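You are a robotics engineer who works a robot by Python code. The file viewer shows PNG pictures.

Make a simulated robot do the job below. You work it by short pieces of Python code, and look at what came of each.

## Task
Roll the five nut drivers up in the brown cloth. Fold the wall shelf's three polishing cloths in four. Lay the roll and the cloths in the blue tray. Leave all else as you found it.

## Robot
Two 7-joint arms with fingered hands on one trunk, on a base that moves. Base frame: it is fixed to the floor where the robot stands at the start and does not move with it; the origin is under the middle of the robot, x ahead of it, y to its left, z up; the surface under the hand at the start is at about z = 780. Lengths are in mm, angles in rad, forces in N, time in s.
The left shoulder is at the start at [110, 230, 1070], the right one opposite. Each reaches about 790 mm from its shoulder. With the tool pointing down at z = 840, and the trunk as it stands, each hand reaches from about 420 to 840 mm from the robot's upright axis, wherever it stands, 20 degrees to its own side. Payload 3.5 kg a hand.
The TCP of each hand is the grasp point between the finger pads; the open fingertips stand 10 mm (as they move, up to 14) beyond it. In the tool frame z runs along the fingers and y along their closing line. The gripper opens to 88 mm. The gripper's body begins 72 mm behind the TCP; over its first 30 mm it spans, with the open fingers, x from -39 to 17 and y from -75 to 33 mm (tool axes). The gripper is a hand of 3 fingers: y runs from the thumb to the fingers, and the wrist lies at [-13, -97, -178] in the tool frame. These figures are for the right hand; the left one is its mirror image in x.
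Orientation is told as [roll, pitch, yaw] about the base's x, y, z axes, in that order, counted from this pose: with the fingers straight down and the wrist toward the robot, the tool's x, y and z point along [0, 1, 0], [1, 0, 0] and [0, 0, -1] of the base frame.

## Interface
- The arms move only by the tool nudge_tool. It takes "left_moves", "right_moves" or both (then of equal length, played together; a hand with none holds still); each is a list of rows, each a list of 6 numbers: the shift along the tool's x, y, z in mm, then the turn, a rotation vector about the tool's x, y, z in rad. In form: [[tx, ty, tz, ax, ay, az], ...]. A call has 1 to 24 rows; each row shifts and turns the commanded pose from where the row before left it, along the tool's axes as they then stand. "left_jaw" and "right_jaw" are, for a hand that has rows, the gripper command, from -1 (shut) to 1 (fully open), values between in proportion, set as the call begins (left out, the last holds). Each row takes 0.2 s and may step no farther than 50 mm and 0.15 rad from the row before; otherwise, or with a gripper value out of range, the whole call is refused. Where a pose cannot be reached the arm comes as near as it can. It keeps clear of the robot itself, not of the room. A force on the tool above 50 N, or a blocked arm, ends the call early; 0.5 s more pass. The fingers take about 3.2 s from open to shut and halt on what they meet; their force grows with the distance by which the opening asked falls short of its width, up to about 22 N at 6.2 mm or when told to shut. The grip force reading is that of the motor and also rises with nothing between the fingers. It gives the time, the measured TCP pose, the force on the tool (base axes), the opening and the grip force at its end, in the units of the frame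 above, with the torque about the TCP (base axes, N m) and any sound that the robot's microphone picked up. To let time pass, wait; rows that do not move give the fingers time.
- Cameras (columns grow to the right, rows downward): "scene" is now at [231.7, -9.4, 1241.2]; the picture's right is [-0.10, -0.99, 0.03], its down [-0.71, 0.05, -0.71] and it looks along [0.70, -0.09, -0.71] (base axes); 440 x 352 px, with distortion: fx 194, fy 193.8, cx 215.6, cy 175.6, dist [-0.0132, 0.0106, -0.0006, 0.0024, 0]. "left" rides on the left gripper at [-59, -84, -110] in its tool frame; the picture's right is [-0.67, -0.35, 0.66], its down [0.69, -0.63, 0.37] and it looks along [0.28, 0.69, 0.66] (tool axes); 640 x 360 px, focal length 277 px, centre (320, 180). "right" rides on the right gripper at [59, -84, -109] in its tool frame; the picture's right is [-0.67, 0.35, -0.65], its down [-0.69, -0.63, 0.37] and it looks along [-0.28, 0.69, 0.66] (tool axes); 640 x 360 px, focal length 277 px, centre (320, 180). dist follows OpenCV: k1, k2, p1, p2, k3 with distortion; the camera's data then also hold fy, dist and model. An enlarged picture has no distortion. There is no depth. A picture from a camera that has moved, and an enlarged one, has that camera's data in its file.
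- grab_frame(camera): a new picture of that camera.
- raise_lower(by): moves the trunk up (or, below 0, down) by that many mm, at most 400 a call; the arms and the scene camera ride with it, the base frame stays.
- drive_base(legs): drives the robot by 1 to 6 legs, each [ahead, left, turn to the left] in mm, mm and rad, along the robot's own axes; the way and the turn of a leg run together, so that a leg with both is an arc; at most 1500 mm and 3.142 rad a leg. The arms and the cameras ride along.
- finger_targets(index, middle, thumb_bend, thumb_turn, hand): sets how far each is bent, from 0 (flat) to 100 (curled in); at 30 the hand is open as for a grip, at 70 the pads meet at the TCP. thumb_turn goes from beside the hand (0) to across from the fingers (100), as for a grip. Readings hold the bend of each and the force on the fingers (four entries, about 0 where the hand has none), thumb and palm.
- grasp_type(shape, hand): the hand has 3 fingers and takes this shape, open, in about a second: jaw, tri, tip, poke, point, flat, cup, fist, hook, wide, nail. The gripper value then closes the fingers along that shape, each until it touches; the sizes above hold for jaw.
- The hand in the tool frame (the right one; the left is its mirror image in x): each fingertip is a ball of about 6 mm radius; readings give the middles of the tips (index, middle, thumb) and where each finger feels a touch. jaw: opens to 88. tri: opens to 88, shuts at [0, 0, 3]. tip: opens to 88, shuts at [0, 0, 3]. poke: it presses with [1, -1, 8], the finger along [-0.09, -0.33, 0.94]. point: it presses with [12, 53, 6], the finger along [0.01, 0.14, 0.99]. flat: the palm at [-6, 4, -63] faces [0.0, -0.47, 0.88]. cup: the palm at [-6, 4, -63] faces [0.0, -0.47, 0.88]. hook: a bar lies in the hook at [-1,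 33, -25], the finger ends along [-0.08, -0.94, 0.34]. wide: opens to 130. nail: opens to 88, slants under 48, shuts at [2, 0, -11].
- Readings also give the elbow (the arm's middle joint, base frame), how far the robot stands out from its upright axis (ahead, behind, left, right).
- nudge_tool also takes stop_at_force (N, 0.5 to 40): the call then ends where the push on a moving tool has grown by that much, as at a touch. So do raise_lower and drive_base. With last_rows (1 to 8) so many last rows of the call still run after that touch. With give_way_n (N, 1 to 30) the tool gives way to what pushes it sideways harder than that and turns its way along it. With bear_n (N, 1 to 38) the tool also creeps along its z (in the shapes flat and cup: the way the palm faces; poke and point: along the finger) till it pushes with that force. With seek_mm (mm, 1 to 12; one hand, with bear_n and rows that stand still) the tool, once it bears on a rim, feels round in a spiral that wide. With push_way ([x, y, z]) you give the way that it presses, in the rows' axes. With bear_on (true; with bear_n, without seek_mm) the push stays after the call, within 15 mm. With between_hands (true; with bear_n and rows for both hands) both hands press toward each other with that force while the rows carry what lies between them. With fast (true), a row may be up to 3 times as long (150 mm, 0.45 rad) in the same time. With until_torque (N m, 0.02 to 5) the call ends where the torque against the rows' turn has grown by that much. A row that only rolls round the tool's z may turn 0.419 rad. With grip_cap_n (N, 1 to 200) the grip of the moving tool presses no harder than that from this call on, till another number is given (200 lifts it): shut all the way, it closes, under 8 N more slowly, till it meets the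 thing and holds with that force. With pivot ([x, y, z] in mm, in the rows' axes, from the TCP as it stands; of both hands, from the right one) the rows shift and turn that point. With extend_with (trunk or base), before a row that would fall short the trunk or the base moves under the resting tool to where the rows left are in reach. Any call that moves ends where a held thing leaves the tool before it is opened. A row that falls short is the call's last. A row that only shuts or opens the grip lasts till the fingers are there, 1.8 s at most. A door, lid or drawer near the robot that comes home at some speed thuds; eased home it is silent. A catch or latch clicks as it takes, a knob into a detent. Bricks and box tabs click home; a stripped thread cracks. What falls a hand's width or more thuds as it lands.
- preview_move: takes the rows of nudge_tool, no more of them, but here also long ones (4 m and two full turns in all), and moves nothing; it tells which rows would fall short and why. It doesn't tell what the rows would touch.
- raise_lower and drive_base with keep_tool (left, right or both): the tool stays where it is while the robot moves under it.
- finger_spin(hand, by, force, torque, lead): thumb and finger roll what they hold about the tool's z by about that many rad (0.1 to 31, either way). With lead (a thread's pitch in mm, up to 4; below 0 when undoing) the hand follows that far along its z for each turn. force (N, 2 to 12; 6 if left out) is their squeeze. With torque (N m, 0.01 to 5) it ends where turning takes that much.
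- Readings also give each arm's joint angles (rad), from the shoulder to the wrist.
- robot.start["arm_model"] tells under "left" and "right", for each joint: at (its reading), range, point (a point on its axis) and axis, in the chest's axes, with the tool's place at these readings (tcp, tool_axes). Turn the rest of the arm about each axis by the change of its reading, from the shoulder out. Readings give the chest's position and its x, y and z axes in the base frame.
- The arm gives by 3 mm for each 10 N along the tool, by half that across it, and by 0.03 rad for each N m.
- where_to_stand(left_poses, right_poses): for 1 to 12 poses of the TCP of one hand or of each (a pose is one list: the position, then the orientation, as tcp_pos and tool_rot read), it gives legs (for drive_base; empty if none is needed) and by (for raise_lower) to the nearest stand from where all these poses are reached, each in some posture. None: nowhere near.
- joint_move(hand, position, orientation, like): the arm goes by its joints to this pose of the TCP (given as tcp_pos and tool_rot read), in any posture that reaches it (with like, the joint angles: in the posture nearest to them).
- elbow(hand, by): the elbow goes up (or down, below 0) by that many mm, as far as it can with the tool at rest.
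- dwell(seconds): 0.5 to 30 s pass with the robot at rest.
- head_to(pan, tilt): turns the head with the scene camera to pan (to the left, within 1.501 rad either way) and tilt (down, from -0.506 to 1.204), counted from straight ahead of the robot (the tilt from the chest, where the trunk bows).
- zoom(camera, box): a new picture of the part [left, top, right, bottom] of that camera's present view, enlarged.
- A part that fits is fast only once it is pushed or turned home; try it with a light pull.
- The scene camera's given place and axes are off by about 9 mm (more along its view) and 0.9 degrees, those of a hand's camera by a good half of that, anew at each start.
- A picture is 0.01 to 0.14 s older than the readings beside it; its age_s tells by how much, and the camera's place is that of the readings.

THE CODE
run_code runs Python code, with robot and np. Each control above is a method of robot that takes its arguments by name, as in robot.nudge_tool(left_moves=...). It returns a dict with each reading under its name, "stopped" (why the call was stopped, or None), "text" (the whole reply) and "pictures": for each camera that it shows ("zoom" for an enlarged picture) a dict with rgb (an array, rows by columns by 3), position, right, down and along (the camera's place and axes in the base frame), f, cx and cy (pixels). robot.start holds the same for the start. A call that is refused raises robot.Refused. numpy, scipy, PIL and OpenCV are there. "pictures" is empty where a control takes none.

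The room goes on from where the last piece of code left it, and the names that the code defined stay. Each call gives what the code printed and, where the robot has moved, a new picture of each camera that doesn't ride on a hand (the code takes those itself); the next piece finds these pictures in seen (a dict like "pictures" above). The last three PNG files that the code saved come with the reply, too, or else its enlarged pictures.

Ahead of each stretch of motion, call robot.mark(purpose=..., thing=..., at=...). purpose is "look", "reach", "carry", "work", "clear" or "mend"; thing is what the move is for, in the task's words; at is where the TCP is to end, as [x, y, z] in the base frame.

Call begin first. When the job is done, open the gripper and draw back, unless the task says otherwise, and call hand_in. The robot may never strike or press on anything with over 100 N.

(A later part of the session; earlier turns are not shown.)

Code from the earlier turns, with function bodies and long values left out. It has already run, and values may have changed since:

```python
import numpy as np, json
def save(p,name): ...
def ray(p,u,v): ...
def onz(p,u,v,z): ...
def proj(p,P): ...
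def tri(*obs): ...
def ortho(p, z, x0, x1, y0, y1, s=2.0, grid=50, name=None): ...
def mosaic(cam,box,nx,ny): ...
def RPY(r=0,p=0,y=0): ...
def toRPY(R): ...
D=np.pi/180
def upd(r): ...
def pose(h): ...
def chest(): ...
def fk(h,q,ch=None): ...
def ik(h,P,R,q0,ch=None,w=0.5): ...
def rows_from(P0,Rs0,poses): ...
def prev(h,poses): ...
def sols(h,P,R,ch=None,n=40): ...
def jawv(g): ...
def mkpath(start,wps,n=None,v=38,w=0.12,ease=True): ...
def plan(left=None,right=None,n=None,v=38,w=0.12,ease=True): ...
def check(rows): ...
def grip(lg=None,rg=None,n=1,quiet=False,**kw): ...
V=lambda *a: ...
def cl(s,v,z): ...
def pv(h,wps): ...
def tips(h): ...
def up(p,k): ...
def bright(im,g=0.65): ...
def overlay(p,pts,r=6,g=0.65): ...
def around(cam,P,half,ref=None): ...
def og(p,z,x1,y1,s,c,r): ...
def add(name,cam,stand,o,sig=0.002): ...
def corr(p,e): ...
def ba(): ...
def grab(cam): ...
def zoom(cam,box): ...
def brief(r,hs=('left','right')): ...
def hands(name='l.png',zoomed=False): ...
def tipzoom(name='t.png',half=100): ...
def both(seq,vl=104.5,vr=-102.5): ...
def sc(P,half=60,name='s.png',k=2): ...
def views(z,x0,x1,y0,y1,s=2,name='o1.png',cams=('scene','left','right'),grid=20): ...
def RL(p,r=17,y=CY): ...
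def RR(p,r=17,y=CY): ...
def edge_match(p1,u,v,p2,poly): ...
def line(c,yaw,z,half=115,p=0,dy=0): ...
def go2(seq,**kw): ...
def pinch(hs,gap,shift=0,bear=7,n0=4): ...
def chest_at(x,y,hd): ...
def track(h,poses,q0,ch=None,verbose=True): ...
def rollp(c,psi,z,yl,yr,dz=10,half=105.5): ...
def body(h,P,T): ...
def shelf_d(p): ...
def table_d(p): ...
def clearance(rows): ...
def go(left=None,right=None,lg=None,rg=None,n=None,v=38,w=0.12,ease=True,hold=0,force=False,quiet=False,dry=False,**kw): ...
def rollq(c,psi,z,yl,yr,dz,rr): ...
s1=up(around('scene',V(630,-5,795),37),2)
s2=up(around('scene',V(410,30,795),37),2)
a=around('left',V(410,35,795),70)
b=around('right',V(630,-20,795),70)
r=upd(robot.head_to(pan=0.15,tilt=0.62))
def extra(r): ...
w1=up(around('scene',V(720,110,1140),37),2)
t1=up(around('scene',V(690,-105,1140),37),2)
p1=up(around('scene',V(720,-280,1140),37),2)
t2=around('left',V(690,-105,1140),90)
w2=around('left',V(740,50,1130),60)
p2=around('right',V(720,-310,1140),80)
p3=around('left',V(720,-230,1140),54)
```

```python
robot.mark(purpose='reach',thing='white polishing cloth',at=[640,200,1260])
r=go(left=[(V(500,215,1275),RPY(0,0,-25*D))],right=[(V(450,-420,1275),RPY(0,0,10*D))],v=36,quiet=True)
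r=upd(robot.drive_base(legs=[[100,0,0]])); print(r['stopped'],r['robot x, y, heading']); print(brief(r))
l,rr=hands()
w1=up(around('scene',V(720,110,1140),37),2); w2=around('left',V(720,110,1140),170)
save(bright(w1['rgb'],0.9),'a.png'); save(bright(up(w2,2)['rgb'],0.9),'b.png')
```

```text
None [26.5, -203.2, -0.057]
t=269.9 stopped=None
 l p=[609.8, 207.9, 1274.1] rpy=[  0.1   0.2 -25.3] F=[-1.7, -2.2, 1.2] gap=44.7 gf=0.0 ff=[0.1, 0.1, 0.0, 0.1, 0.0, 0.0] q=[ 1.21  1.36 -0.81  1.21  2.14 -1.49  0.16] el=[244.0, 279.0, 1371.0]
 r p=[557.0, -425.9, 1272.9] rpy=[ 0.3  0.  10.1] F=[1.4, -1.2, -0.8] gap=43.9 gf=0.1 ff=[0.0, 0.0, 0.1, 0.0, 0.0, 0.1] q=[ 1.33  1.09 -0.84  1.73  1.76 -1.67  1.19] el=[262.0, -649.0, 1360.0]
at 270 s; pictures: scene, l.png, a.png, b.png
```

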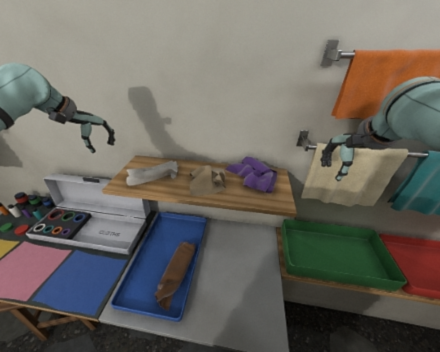

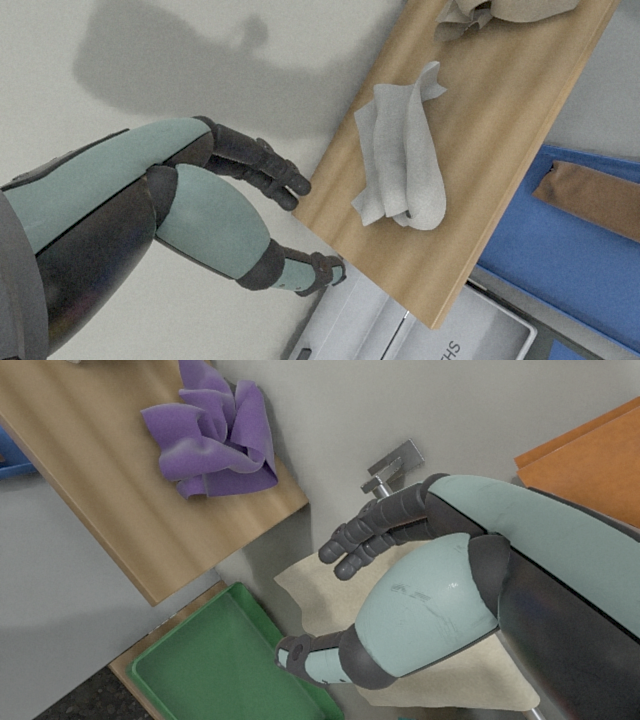

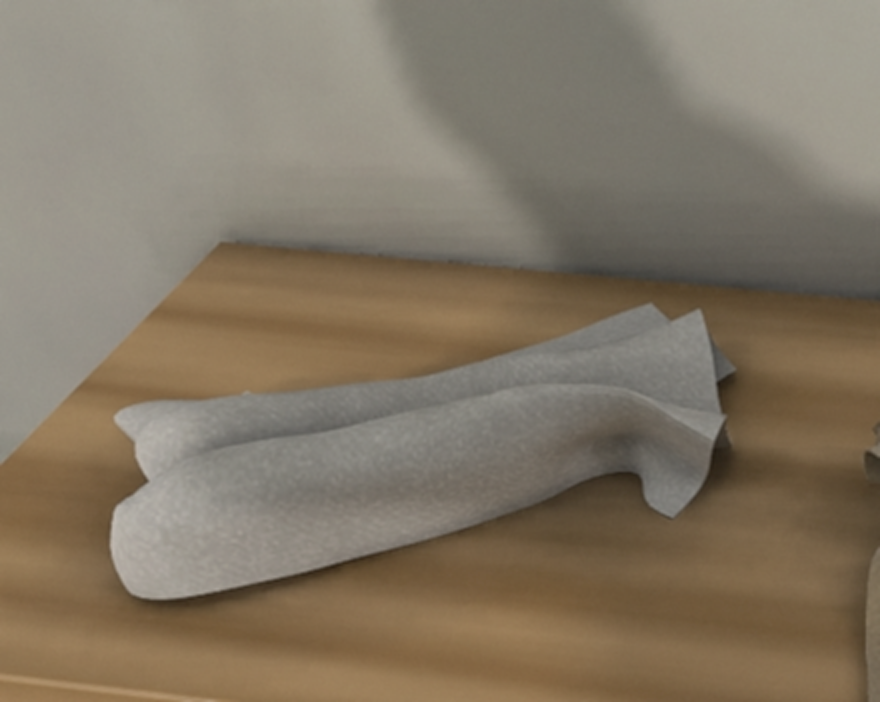

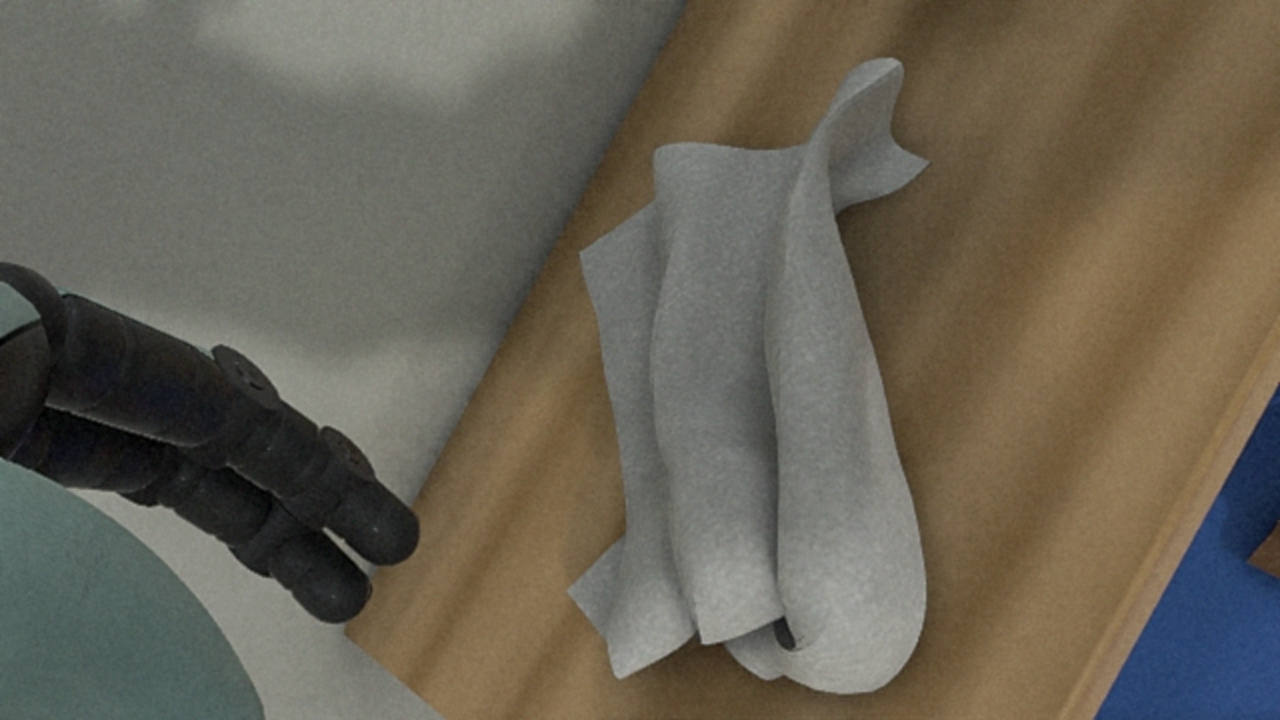

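```python
w2u=up(w2,2)
for n_,a_,b_ in(('far corner',(652,303),(580,253)),('near corner',(672,519),(930,162)),('pleat1',(699,309),(660,148)),('pleat2',(722,416),(890,60)),('left corner',(246,391),(568,592)),('lefttip',(113,415),(619,679))):
    print(n_,tri((w1,*a_),(w2u,*b_)))
za_=around('left',V(690,40,1130),54); zb_=around('left',V(775,75,1135),54)
zr_=around('right',V(720,50,1135),54)
save(bright(np.vstack([np.hstack([za_['rgb'],zb_['rgb']]),np.hstack([zr_['rgb'],zr_['rgb']*0])]),0.8),'a.png')
views(1125,600,820,-40,240,s=2.4,cams=('left','scene'))
```

```text
far corner (array([ 791.63,   67.39, 1120.12]), [0.2, 0.2])
near corner (array([ 671.2 ,   25.28, 1120.34]), [0.1, 0.1])
pleat1 (array([ 753.16,   37.15, 1143.54]), [0.4, 0.4])
pleat2 (array([ 681.  ,   10.13, 1149.91]), [2.7, 2.7])
left corner (array([ 722.91,  184.29, 1119.82]), [0.2, 0.2])
lefttip (array([ 674.  ,  199.79, 1142.09]), [0.7, 0.7])
at 270 s; pictures: a.png, o1.png
```

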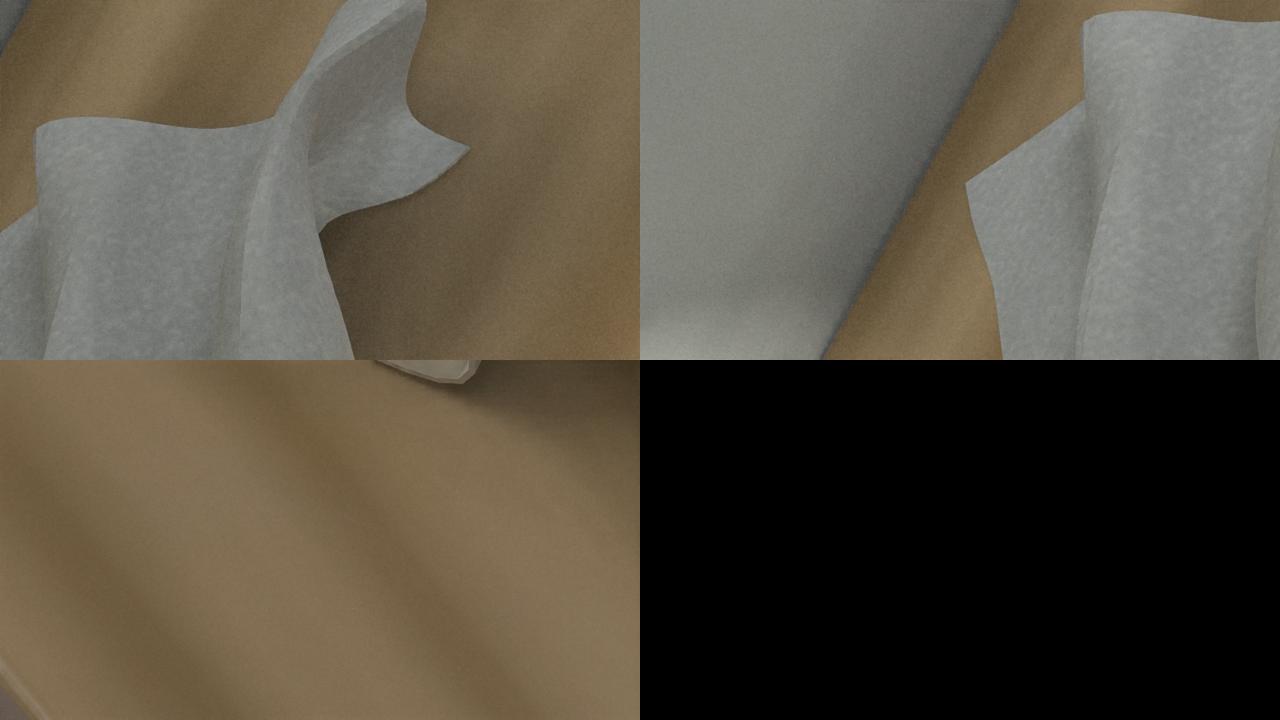

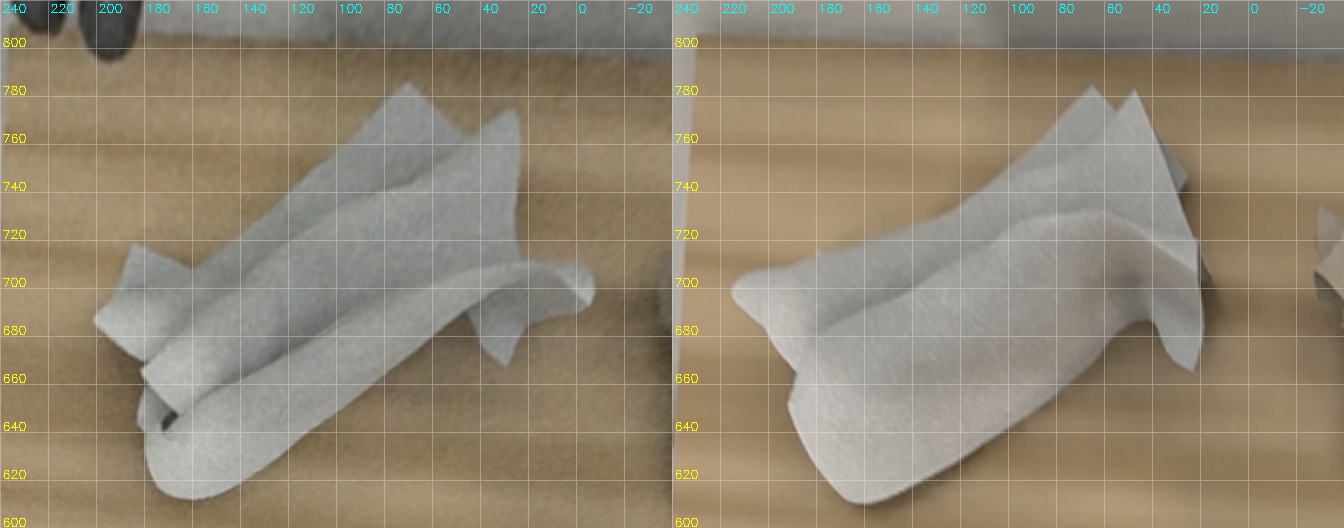

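```python
def trace(p1,poly1,p2,poly2,n=6,zr=(775,1500)):
    def dens(poly,m):
        poly=np.array(poly,float); s=np.r_[0,np.cumsum(np.linalg.norm(np.diff(poly,axis=0),axis=1))]; t=np.linspace(0,s[-1],m)
        return np.c_[np.interp(t,s,poly[:,0]),np.interp(t,s,poly[:,1])]
    B=dens(poly2,150); rb=[ray(p2,*q) for q in B]
    for a in dens(poly1,n):
        o,d=ray(p1,*a); best=None
        for (o2,d2),q in zip(rb,B):
            nn=np.cross(d,d2); e=abs((o2-o)@nn)/np.linalg.norm(nn)
            if best is None or e<best[0]: best=(e,q)
        print(a.round(0),tri((p1,*a),(p2,*best[1]))[0].round(1),round(best[0],1))
trace(w1,[(672,519),(646,502),(642,476)],w2u,[(930,162),(903,188),(838,210)],5)
print()
trace(w1,[(672,519),(698,493),(712,455),(724,418)],w2u,[(930,162),(895,140),(893,110),(903,70)],6)
a=up(around('scene',V(685,30,1130),37),3); save(bright(a['rgb'][330:730,400:900],0.9),'a.png')
```

```text
[672. 519.] [ 680.7   29.  1112.8] 0.0
[660. 511.] [ 679.9   32.2 1116.1] 0.0
[648. 503.] [ 678.5   35.1 1120. ] 0.0
[644. 490.] [ 685.    38.2 1120. ] 0.0
[642. 476.] [ 693.2   41.5 1119.2] 0.0

[672. 519.] [ 671.2   25.3 1120.3] 0.2
[688. 503.] [ 678.3   22.1 1121.5] 0.0
[701. 484.] [ 683.5   19.  1125. ] 0.0
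[709. 462.] [ 680.9   14.6 1135.6] 0.0
[717. 440.] [ 677.7   10.9 1144.8] 2.7
[724. 418.] [ 679.4   10.2 1147.9] 9.7
at 270 s; pictures: a.png
```

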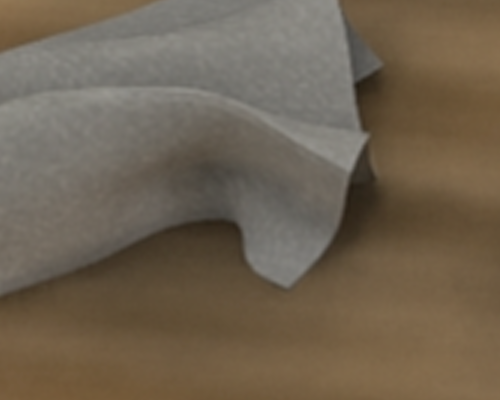

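```python
robot.mark(purpose='reach',thing='white polishing cloth',at=[683,28,1128])
Rw=RPY(15*D,0,-72*D)
r=go(left=[(V(660,70,1230),RPY(10*D,0,-58*D)),(V(676,27,1165),Rw)],lg=42,v=30)
print(tips('left'))
l=grab('left'); save(bright(l['rgb'],0.8),'l.png'); w3=up(around('scene',V(690,30,1140),37),2); save(overlay(w3,tips('left')),'s.png'); views(1120,620,760,-40,120,s=4,cams=('left','scene'),grid=10)
```

```text
t=272.4 stopped=None
 l p=[671.3, 26.8, 1167.2] rpy=[ 15.2   0.2 -71.8] F=[-0.7, -0.8, 1.3] gap=41.2 gf=0.1 ff=[0.0, 0.0, 0.1, 0.0, 0.1, 0.0] q=[ 1.18  0.85 -0.74  1.02  2.01 -1.41 -0.62] el=[331.0, 181.0, 1295.0]
[[ 676.91    0.56 1162.79]
 [ 689.22    4.28 1166.18]
 [ 663.59   53.02 1163.71]]
at 272 s; pictures: scene, l.png, s.png, o1.png
```

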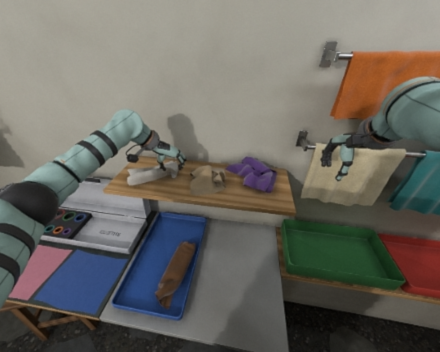

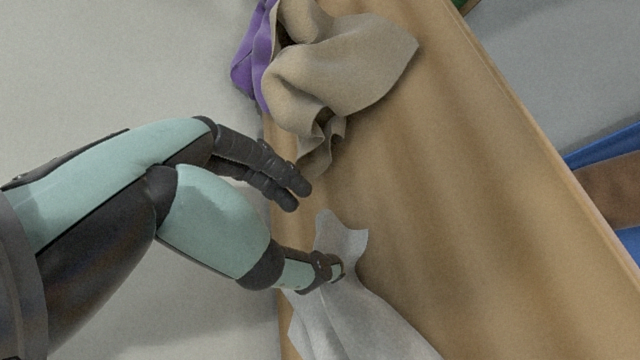

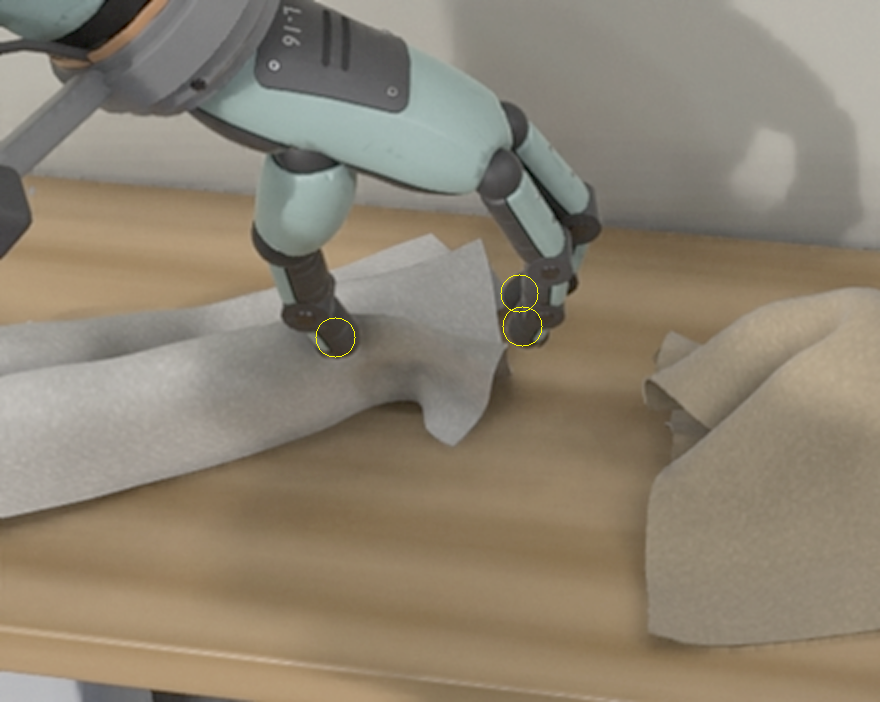

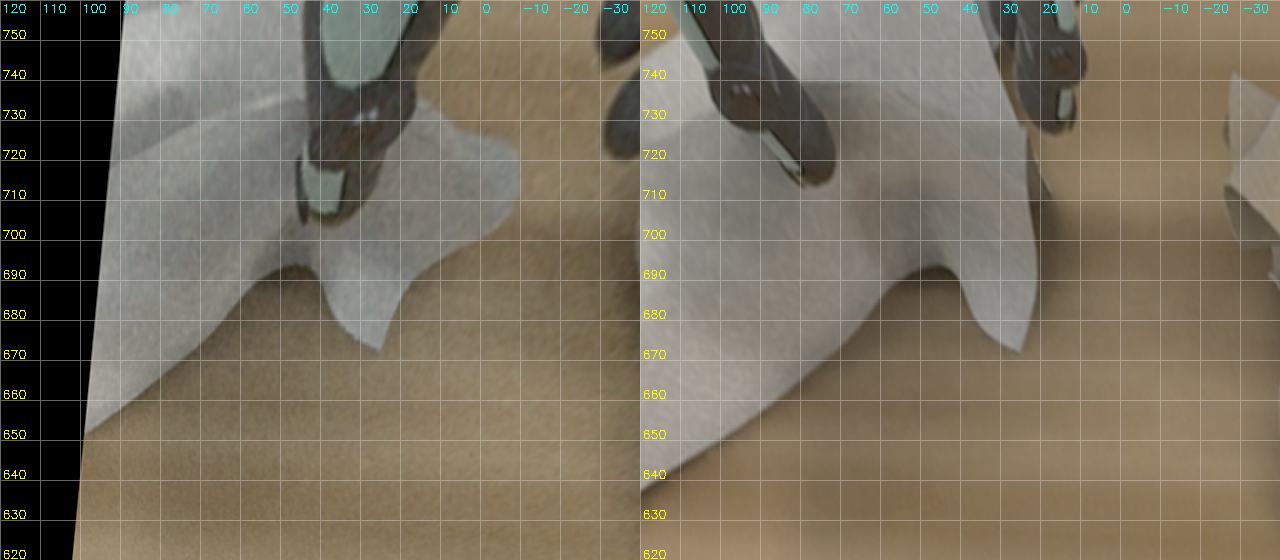

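```python
r=go(left=[(V(678,26,1142),Rw),(V(682,26,1128.5),Rw)],n=5,quiet=True); print(tips('left'),r['left_wrist_force'])
r=upd(robot.nudge_tool(left_moves=[[0]*6]*9,left_jaw=-1,bear_n=4)); print(extra(r)); print(brief(r,('left',)))
a=around('left',pose('left')[0],110); save(bright(a['rgb'],0.8),'l.png'); sc(V(690,30,1140),37);
```

```text
[[ 686.89   -0.74 1127.84]
 [ 699.57    2.84 1130.47]
 [ 674.29   51.72 1127.2 ]] [-0.5, -0.7, 5.9]
left_mean force: [-1.77, -1.42, 3.02]
right_mean force: [0.86, -1.46, -0.9]
t=277.4 stopped=None
 l p=[681.7, 25.2, 1131.0] rpy=[ 15.   -0.3 -72.2] F=[-2.4, -1.3, 3.0] gap=0.0 gf=13.1 ff=[0.0, 0.0, 0.0, 0.1, 0.0, 0.0] q=[ 1.15  0.78 -0.73  0.92  1.99 -1.36 -0.73] el=[336.0, 166.0, 1279.0]
at 278 s; pictures: scene, l.png, s.png
```

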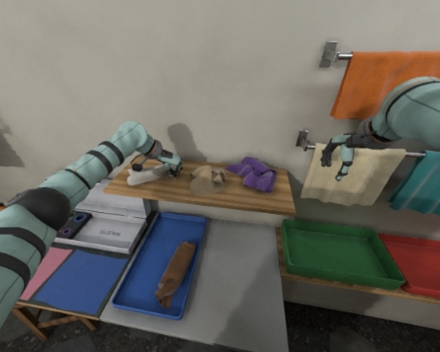

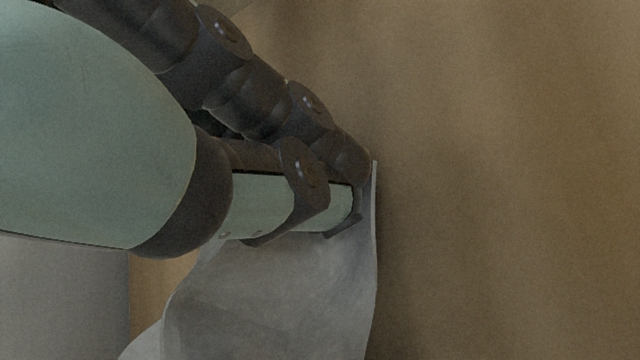

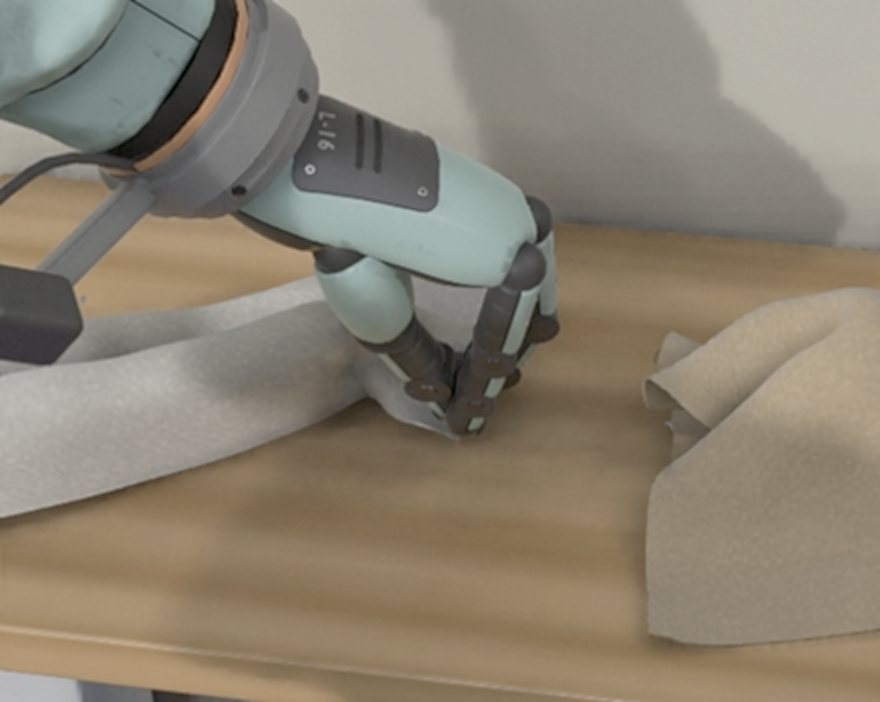

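```python
robot.mark(purpose='carry',thing='white polishing cloth',at=[440,-130,1260])
r=go(left=[(V(675,30,1165),Rw)],n=3,hold=1)
if r['left_grip_force']>5:
    r=go(left=[(V(630,35,1270),RPY(10*D,0,-60*D)),(V(520,-30,1310),RPY(4*D,0,-45*D)),(V(440,-130,1270),RPY(0,0,-30*D))],v=32,hold=2)
hands(); sc(V(440,-130,1130),70);
```

```text
t=279.5 stopped=None
 l p=[674.9, 31.2, 1164.1] rpy=[ 15.1   0.2 -72.2] F=[-0.8, -1.6, 1.4] gap=0.0 gf=9.9 ff=[0.0, 0.1, 0.0, 0.1, 0.0, 0.0] q=[ 1.18  0.84 -0.72  0.98  2.01 -1.43 -0.65] el=[333.0, 176.0, 1294.0]
>> left_mean force: [-0.16, -0.4, 0.75]
right_mean force: [0.75, -1.21, 0.34]
t=283.0 stopped=None
 l p=[440.5, -130.6, 1271.1] rpy=[ -0.4   0.  -29.9] F=[-0.2, -0.6, 0.9] gap=0.0 gf=10.2 ff=[0.0, 0.1, 0.1, 0.0, 0.0, 0.0] q=[ 1.54  1.11 -1.04  2.17  1.82 -1.58  1.46] el=[308.0, 209.0, 1406.0]
at 284 s; pictures: scene, l.png, s.png
```

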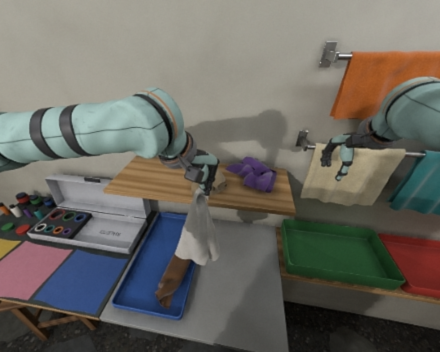

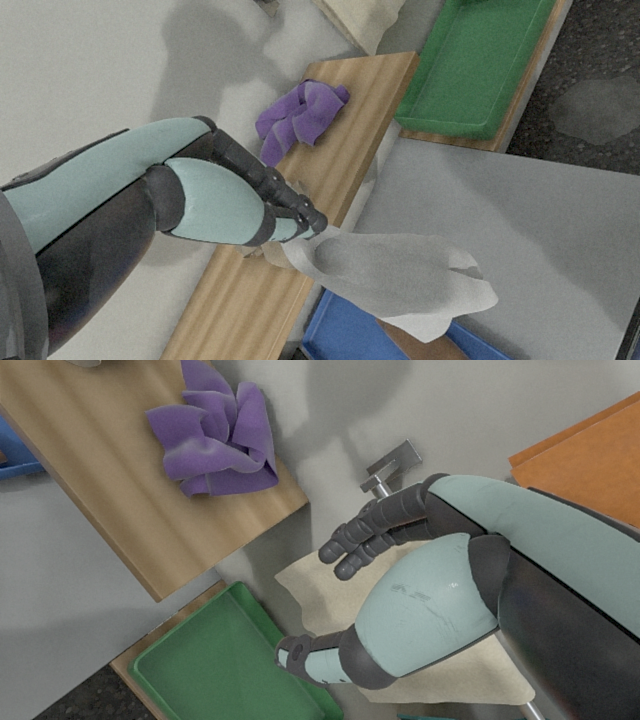

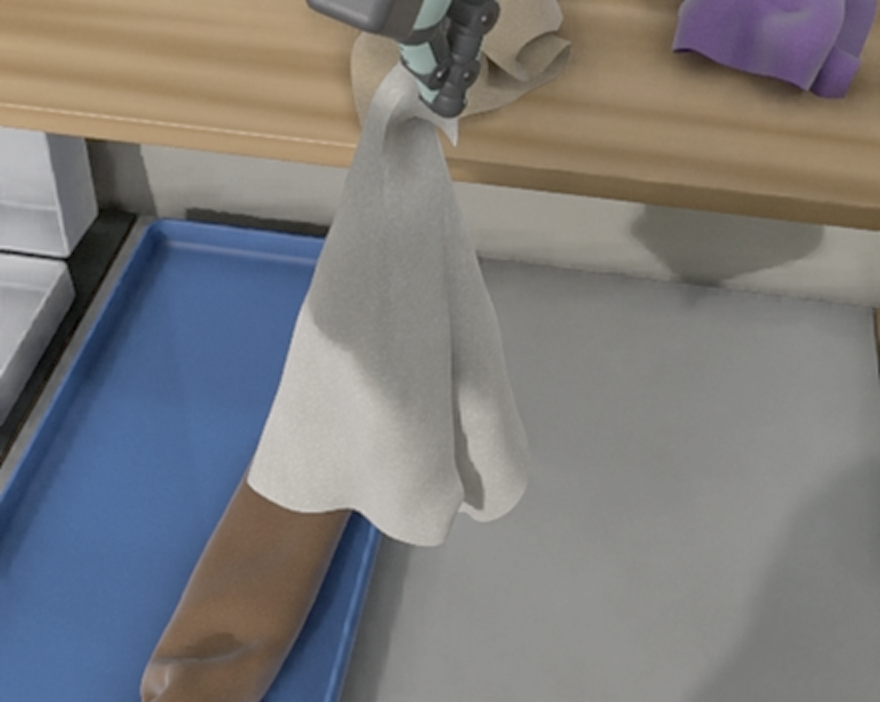

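```python
import inspect
print(pose('left'),pose('right'))
s=grab('scene'); save(up(s,2),'s0.png') if False else None
```

```text
(array([ 440.5, -130.6, 1271.1]), array([[ 0.5 ,  0.87, -0.  ],
       [ 0.87, -0.5 , -0.01],
       [-0.01,  0.  , -1.  ]])) (array([ 551.6, -426.3, 1275. ]), array([[-0.18,  0.98,  0.  ],
       [ 0.98,  0.18,  0.  ],
       [ 0.  ,  0.  , -1.  ]]))
at 287 s; pictures: none, as the robot has not moved
```

```python
s=grab('scene'); save(bright(up(s,2)['rgb']),'s0.png')
z1=sc(V(440,-130,1140),70,'s.png')
l,rr=hands()
```

```text
at 289 s; pictures: s0.png, s.png, l.png
```

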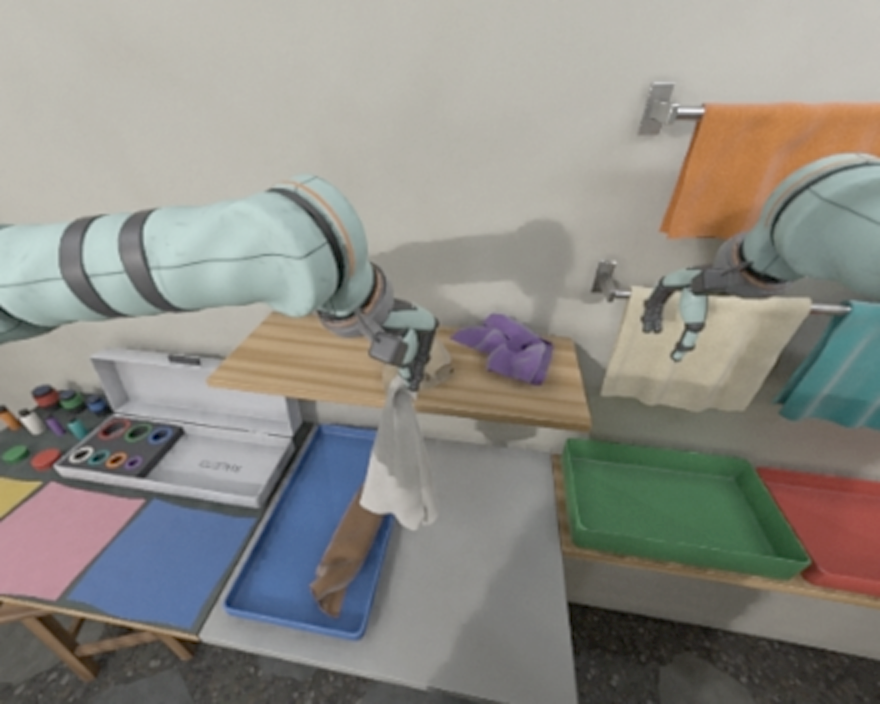

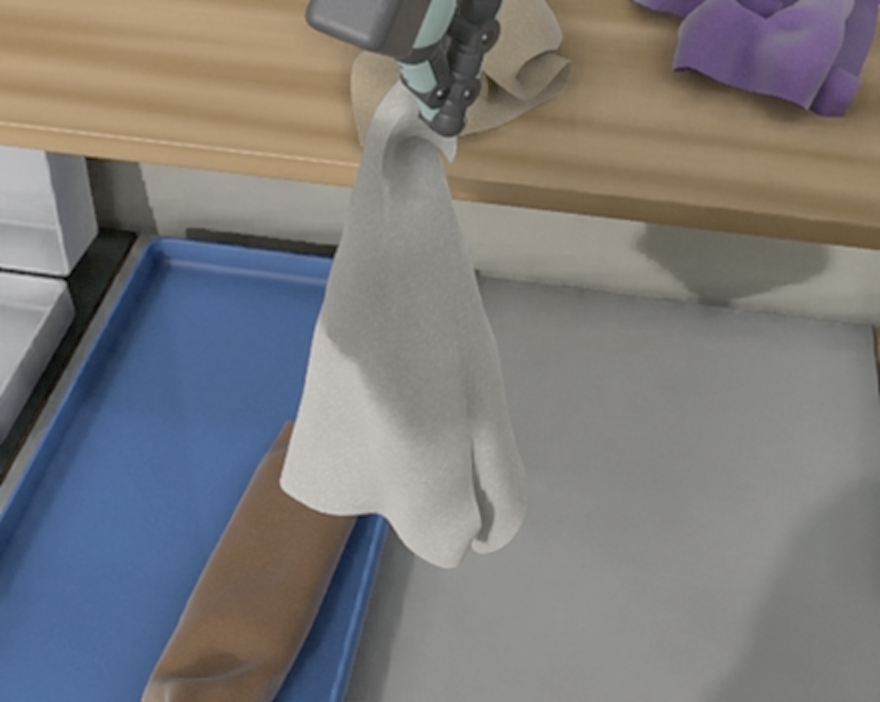

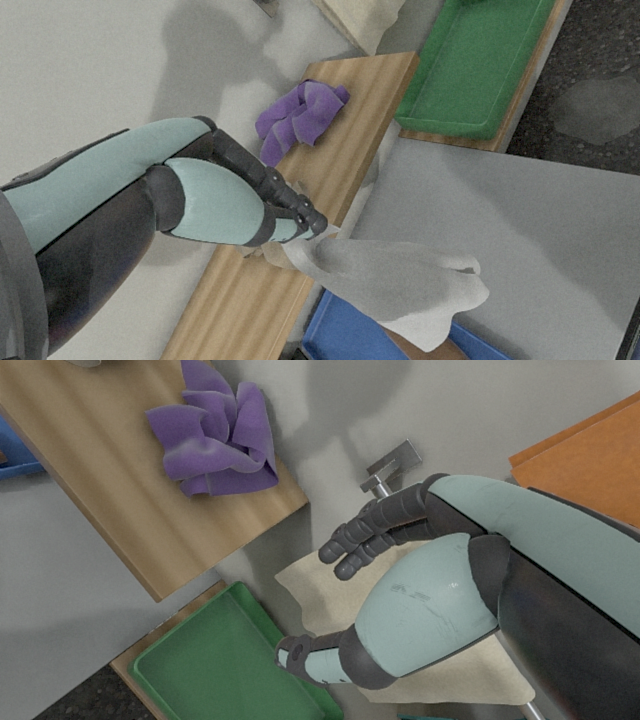

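```python
zl=up(zoom('left',[270,200,520,360]),1); save(bright(zl['rgb']),'l.png'); print(zl['rgb'].shape)
for a,b in [((281,483),(429,351)),((451,567),(489,298)),((480,552),(479,274)),((452,160),(338,230))]:
    print(tri((z1,)+a,(l,)+b))
print(l['position'],z1['position'])
```

```text
(360, 640, 3)
(array([ 441.14,  -49.58, 1030.63]), [1.0, 1.0])
(array([ 404.9 , -132.3 , 1038.14]), [2.3, 2.3])
(array([ 423.21, -146.85, 1022.45]), [1.8, 1.8])
(array([ 439.27, -134.18, 1248.56]), [0.3, 0.3])
[ 329.96 -139.71 1375.41] [ 126.59 -183.79 1544.56]
at 289 s; pictures: l.png
```

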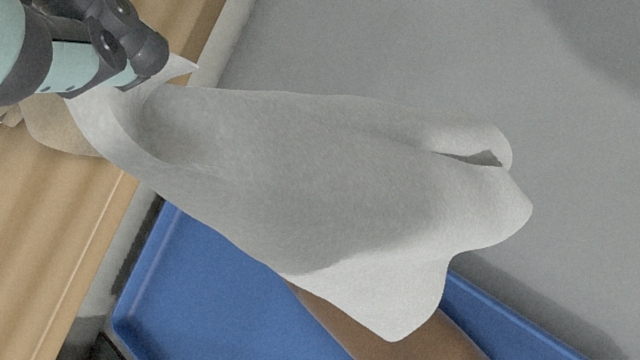

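```python
robot.mark(purpose="reach",thing="white polishing cloth, second corner",at=[400,-290,1050])
L=[(V(440,-115,1275),RPY(0,0,-80*D))]
Rr=[(V(460,-385,1200),RPY(30*D,0,10*D)),(V(400,-290,1050),RPY(70*D,0,5*D))]
ok=go(left=L,right=Rr,dry=True)
if ok:
    r=go(left=L,right=Rr,rg=50,hold=3)
    z1=sc(V(440,-130,1110),70,'s.png'); l,rr=hands()
```

```text
PREVIEW: every row is in reach clearance (shelf,table,wall) {'left': (221, 517, 314), 'right': (87, 247, 198)} rows 13
>> left_mean force: [-1.28, -0.28, 0.7]
right_mean force: [1.24, -2.59, 2.33]
t=291.8 stopped=None
 l p=[440.2, -115.1, 1274.5] rpy=[  0.2   0.4 -80.1] F=[-1.5, -0.1, 0.9] gap=0.0 gf=10.2 ff=[0.0, 0.0, 0.1, 0.0, 0.1, 0.0] q=[ 1.31  1.07 -0.79  1.92  2.29 -1.53  0.24] el=[308.0, 220.0, 1355.0]
 r p=[399.7, -290.0, 1049.6] rpy=[70.  -0.1  5.1] F=[1.4, -2.7, 2.6] gap=49.6 gf=0.0 ff=[0.1, 0.0, 0.0, 0.0, 0.0, 0.0] q=[ 0.24  0.86 -0.7   2.01  1.5  -0.36  0.8 ] el=[102.0, -659.0, 1126.0]
at 293 s; pictures: scene, s.png, l.png
```

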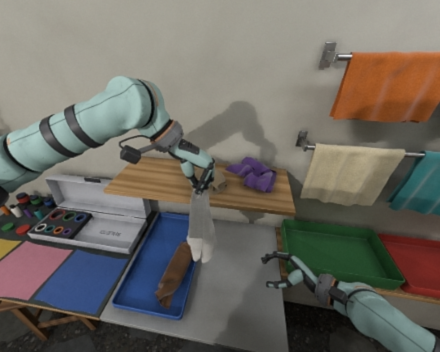

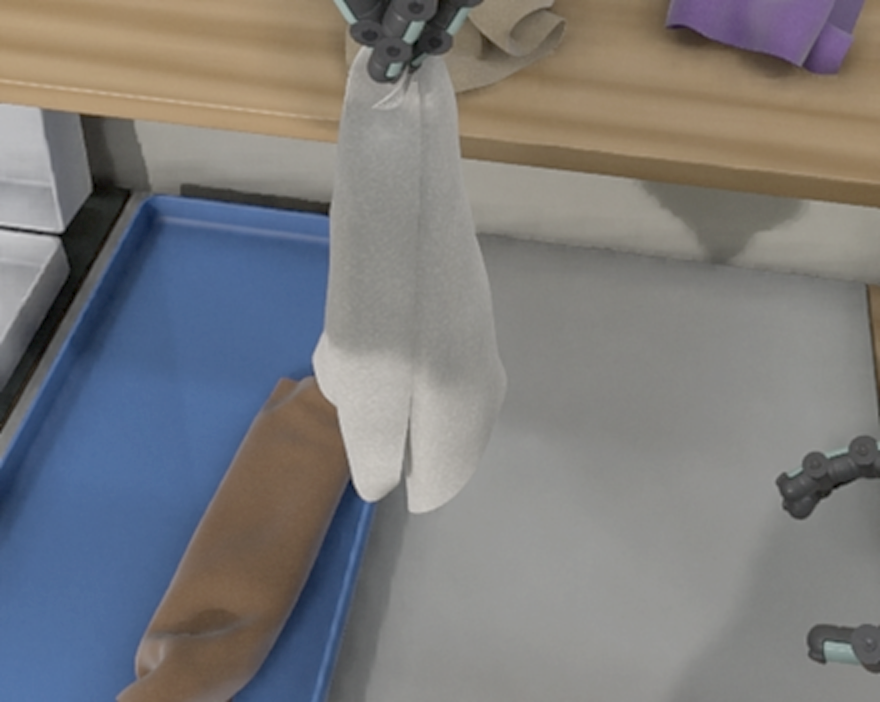

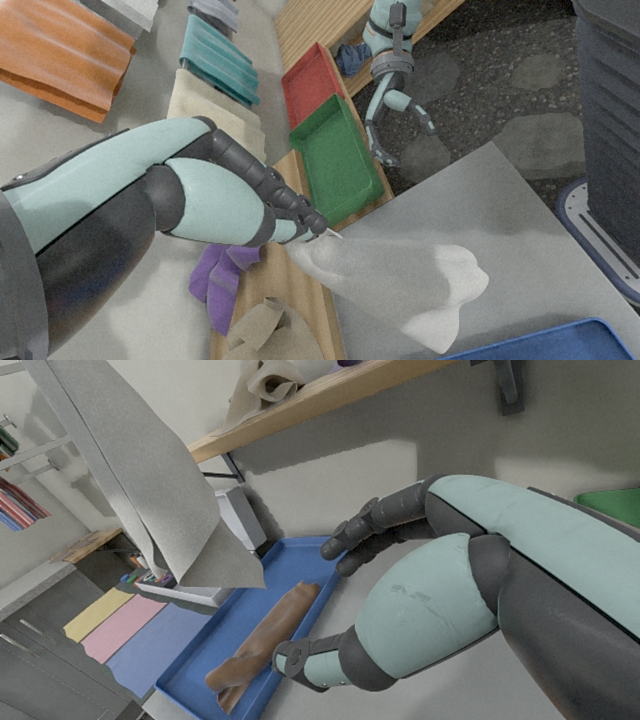

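```python
zr=up(zoom('right',[30,40,350,260]),1.5); save(bright(zr['rgb']),'r.png'); print(zr['rgb'].shape)
zr2=up(zoom('right',[110,130,290,240]),1.5); save(bright(zr2['rgb']),'r2.png')
zl=up(zoom('left',[270,200,520,360]),1.5); save(bright(zl['rgb']),'l.png')
```

```text
(540, 960, 3)
at 293 s; pictures: r.png, r2.png, l.png
```

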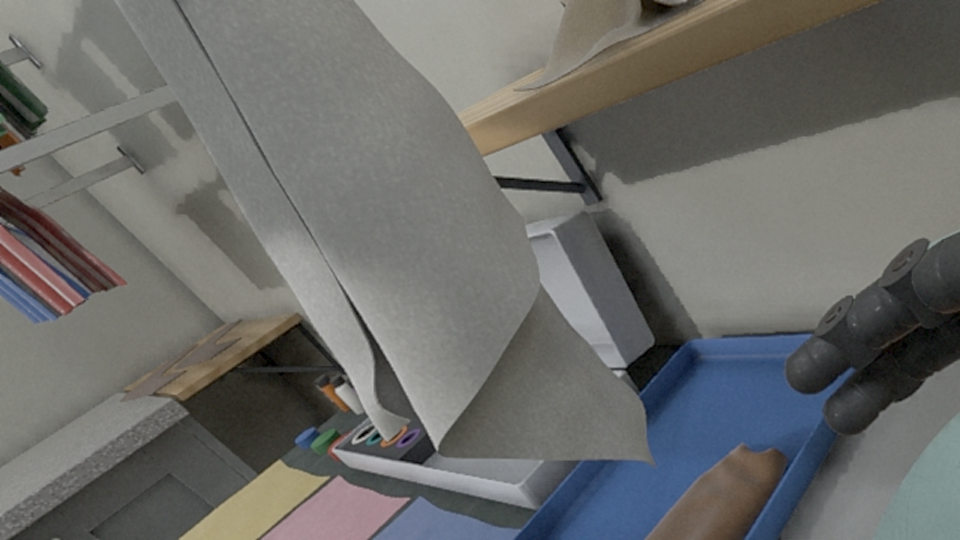

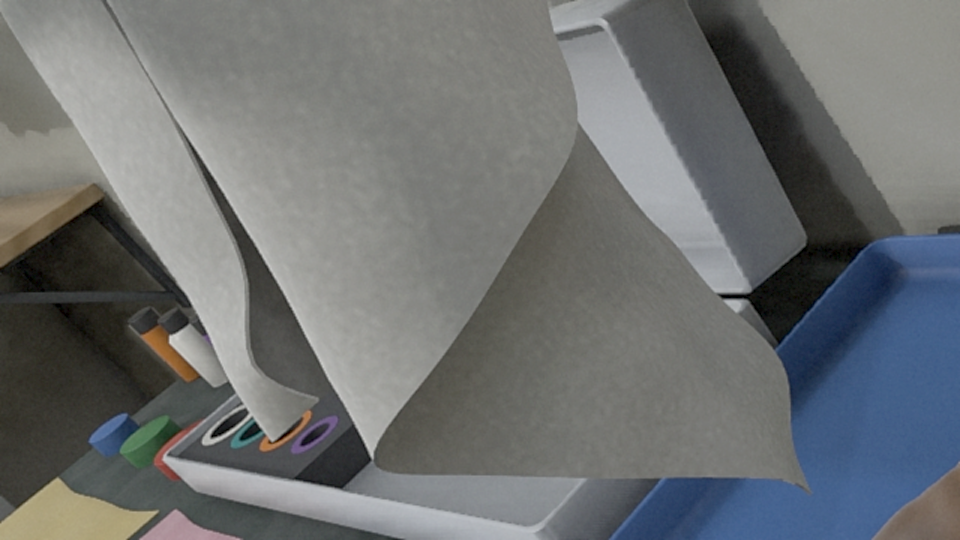

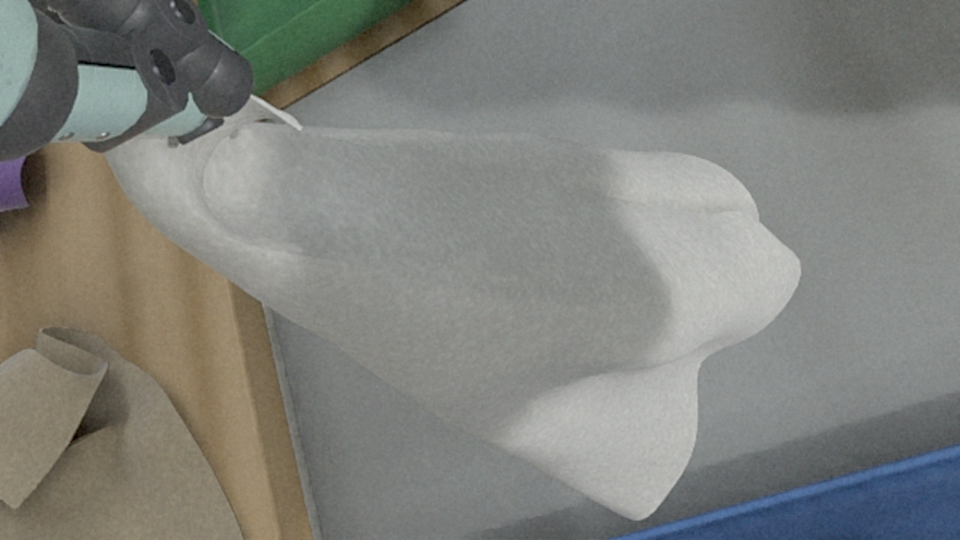

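```python
A_,e=tri((z1,410,512),(zr2,374,460)); print('A',A_,e, np.linalg.norm(A_-pose('left')[0]))
print('Clobe',tri((z1,371,501),(zr2,272,441)))
e1=trace(z1,[(410,512),(408,480),(410,440),(412,395)],zr2,[(374,460),(320,360),(260,260),(200,160),(150,80),(105,0)],8); print(e1)
e2=trace(z1,[(410,512),(430,510),(455,492),(475,468),(495,420),(505,385)],zr2,[(374,460),(392,420),(460,335),(530,220),(575,135),(577,100)],10); print(e2)
zs=sc(V(420,-135,1040),28,'s.png')
```

```text
A [ 410.63 -118.47 1037.69] [1.5, 1.5] 238.6724261463243
Clobe (array([ 406.36, -102.06, 1048.25]), [0.3, 0.3])
[410. 512.] [ 410.6 -118.5 1037.7] 3.1
[409. 495.] [ 413.6 -117.3 1042.6] 0.2
[408. 479.] [ 416.  -116.9 1052.1] 0.2
[409. 462.] [ 418.2 -117.2 1061.3] 0.2
[410. 445.] [ 420.  -117.6 1071.3] 0.0
[411. 428.] [ 421.8 -118.  1081.1] 0.0
[411. 412.] [ 423.6 -118.4 1090.6] 0.0
[412. 395.] [ 425.4 -118.7 1099.8] 0.2
None
[410. 512.] [ 410.6 -118.5 1037.7] 3.1
[429. 510.] [ 408.9 -127.  1041.6] 0.8
[444. 500.] [ 411.5 -133.6 1046.2] 0.1
[459. 487.] [ 415.4 -139.4 1050.1] 0.2
[471. 473.] [ 421.2 -144.1 1052.9] 0.1
[480. 456.] [ 428.  -147.2 1055.3] 0.1
[487. 439.] [ 435.  -149.7 1058.5] 0.1
[494. 421.] [ 442.1 -152.2 1061.6] 0.2
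[500. 403.] [ 449.4 -153.8 1064.6] 0.1
[505. 385.] [ 456.9 -155.4 1068. ] 0.2
None
at 293 s; pictures: s.png
```

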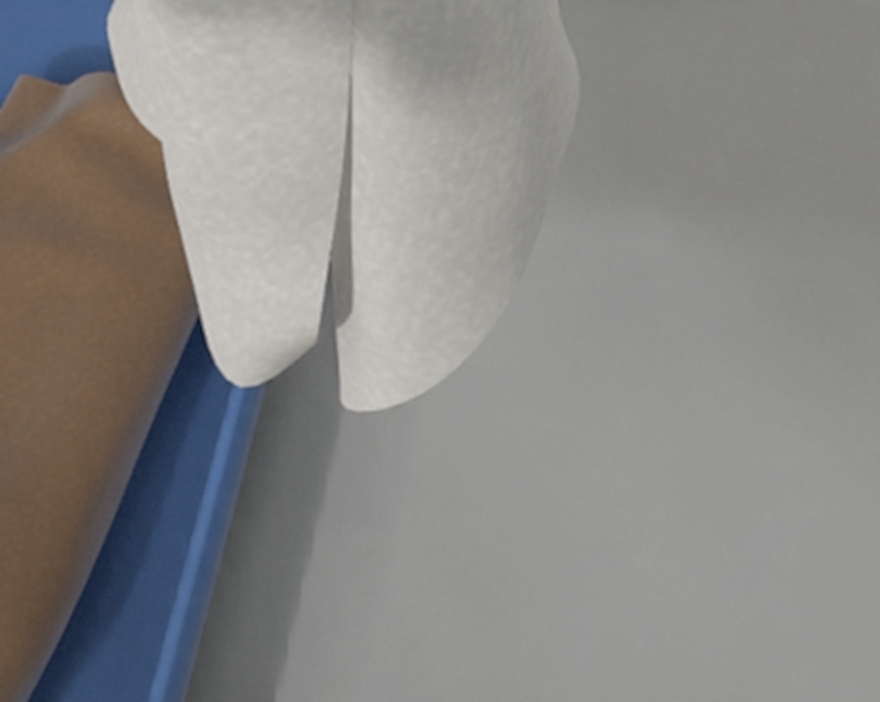

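```python
P0=pose('left')[0]
o,d=ray(zr2,810,490)
for t in range(300,460,15):
    X=o+t*d; print(t,X.round(0),round(np.linalg.norm(X-P0)))
print('C',tri((zs,318,342),(zr2,318,400)))
print('lobe2',tri((z1,313,362),(zl,640,518)))
trace(z1,[(495,420),(505,385),(500,355),(492,320)],zr2,[(530,220),(575,135),(577,100),(565,60),(550,10)],6)
for y in (-120,-150,-180,-210,-240):
    try: print(y,go(left=[(V(440,-115,1275),RPY(0,0,(-80+(y+80)/2)*D)),(V(440,-115,1275),RPY(0,0,y*D))],dry=True))
    except Exception as e: print(y,e)
print([ (j['range']) for j in robot.start['arm_model']['left']['joints']] if 'joints' in robot.start['arm_model']['left'] else robot.start['arm_model']['left'])
```

```text
300 [ 460. -154.  980.] 298
315 [ 467. -143.  972.] 305
330 [ 473. -133.  964.] 313
345 [ 480. -122.  956.] 321
360 [ 486. -111.  948.] 330
375 [ 493. -100.  940.] 339
390 [499. -89. 932.] 348
405 [506. -78. 924.] 358
420 [512. -67. 916.] 368
435 [519. -56. 908.] 379
450 [525. -45. 900.] 390
C (array([ 413.68, -113.31, 1051.96]), [0.2, 0.2])
lobe2 (array([ 494.72,  -55.42, 1020.23]), [2.7, 2.7])
[495. 420.] [ 445.3 -153.  1062.5] 5.5
[501. 400.] [ 450.6 -154.  1065.2] 0.1
[504. 380.] [ 458.9 -154.8 1068.4] 0.1
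[501. 360.] [ 467.5 -152.3 1071.2] 0.0
[497. 340.] [ 473.9 -149.6 1077.2] 0.0
[492. 320.] [ 479.  -146.8 1084.7] 0.0
PREVIEW: every row is in reach clearance (shelf,table,wall) {'left': (222, 511, 249)} rows 8
-120 True
PREVIEW: left hand would fall short: row 10, 11, 12 (row 10: joint 5 at its end (1 is at the shoulder); short by 0.0 mm and 0.105 rad; another posture of the arm reaches the last pose; with extend_with the robot looks for a place from which the rows are in reach)
left fingertips at the last pose, as now bent (base frame): [[441.0, -110.0, 1273.0], [440.0, -124.0, 1269.0], [442.0, -117.0, 1273.0]] clearance (shelf,table,wall) {'left': (220, 496, 216)} rows 13
-150 False
PREVIEW: left hand would fall short: row 9, 10, 11, 12, 13, 14, 15, 16 (row 9: joint 5 at its end (1 is at the shoulder); short by 1.0 mm and 0.07 rad; another posture of the arm reaches the last pose; with extend_with the robot looks for a place from which the rows are in reach)
left fingertips at the last pose, as now bent (base frame): [[443.0, -111.0, 1273.0], [436.0, -123.0, 1269.0], [441.0, -118.0, 1273.0]] clearance (shelf,table,wall) {'left': (220, 498, 207)} rows 17
-180 False
PREVIEW: left hand would fall short: row 9, 10, 11, 12, 13, 14, 15, 16, 17, 18, 19, 20 (row 9: joint 5 at its end (1 is at the shoulder); short by 1.0 mm and 0.105 rad; another posture of the arm reaches the last pose; with extend_with the robot looks for a place from which the rows are in reach)
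left fingertips at the last pose, as now bent (base frame): [[445.0, -113.0, 1273.0], [432.0, -119.0, 1269.0], [439.0, -117.0, 1273.0]] clearance (shelf,table,wall) {'left': (220, 499, 207)} rows 21
-210 False
PREVIEW: left hand would fall short: row 5, 6, 7, 8, 9, 10, 11, 12, 13 (row 5: joint 5 at its end (1 is at the shoulder); short by 1.0 mm and 0.209 rad; another posture of the arm reaches the last pose; with extend_with the robot looks for a place from which the rows are in reach)
left fingertips at the last pose, as now bent (base frame): [[445.0, -115.0, 1273.0], [431.0, -115.0, 1269.0], [438.0, -116.0, 1273.0]] clearance (shelf,table,wall) {'left': (220, 499, 207)} rows 26
-240 False
{'at': [2.40925, 1.36014, -1.08629, 1.41215, 2.56459, -2.42705, 1.55247], 'range': [[-1.15192, 2.96706], [-0.40143, 2.56563], [-2.56563, 2.56563], [0.03491, 2.51327], [-2.86234, 2.86234], [-2.86234, 2.86234], [-3.00197, 3.00197]], 'point': [[36.3, 172.4, 0.6], [49.5, 229.5, 33.9], [78.8, 295.1, 88.7], [152.1, 428.5, 237.3], [180.4, 401.8, 324.9], [222.5, 294.5, 481.4], [266.2, 294.5, 448.1]], 'axis': [[0.0011, -0.9552, -0.2961], [-0.7457, -0.1981, 0.6361], [-0.3247, -0.7257, -0.6066], [0.9309, -0.1317, -0.3408], [-0.2167, 0.5522, -0.8051], [-0.9229, -0.0172, -0.3847], [-0.7949, 0.0, 0.6067]], 'slides': [False, False, False, False, False, False, False], 'tcp': [363.8, 281.7, 336.3], 'tool_axes': [[-0.0009, 1.0, -0.0012], [0.963, 0.0012, 0.2697], [0.2697, -0.0009, -0.9629]]}
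at 293 s; pictures: scene
```

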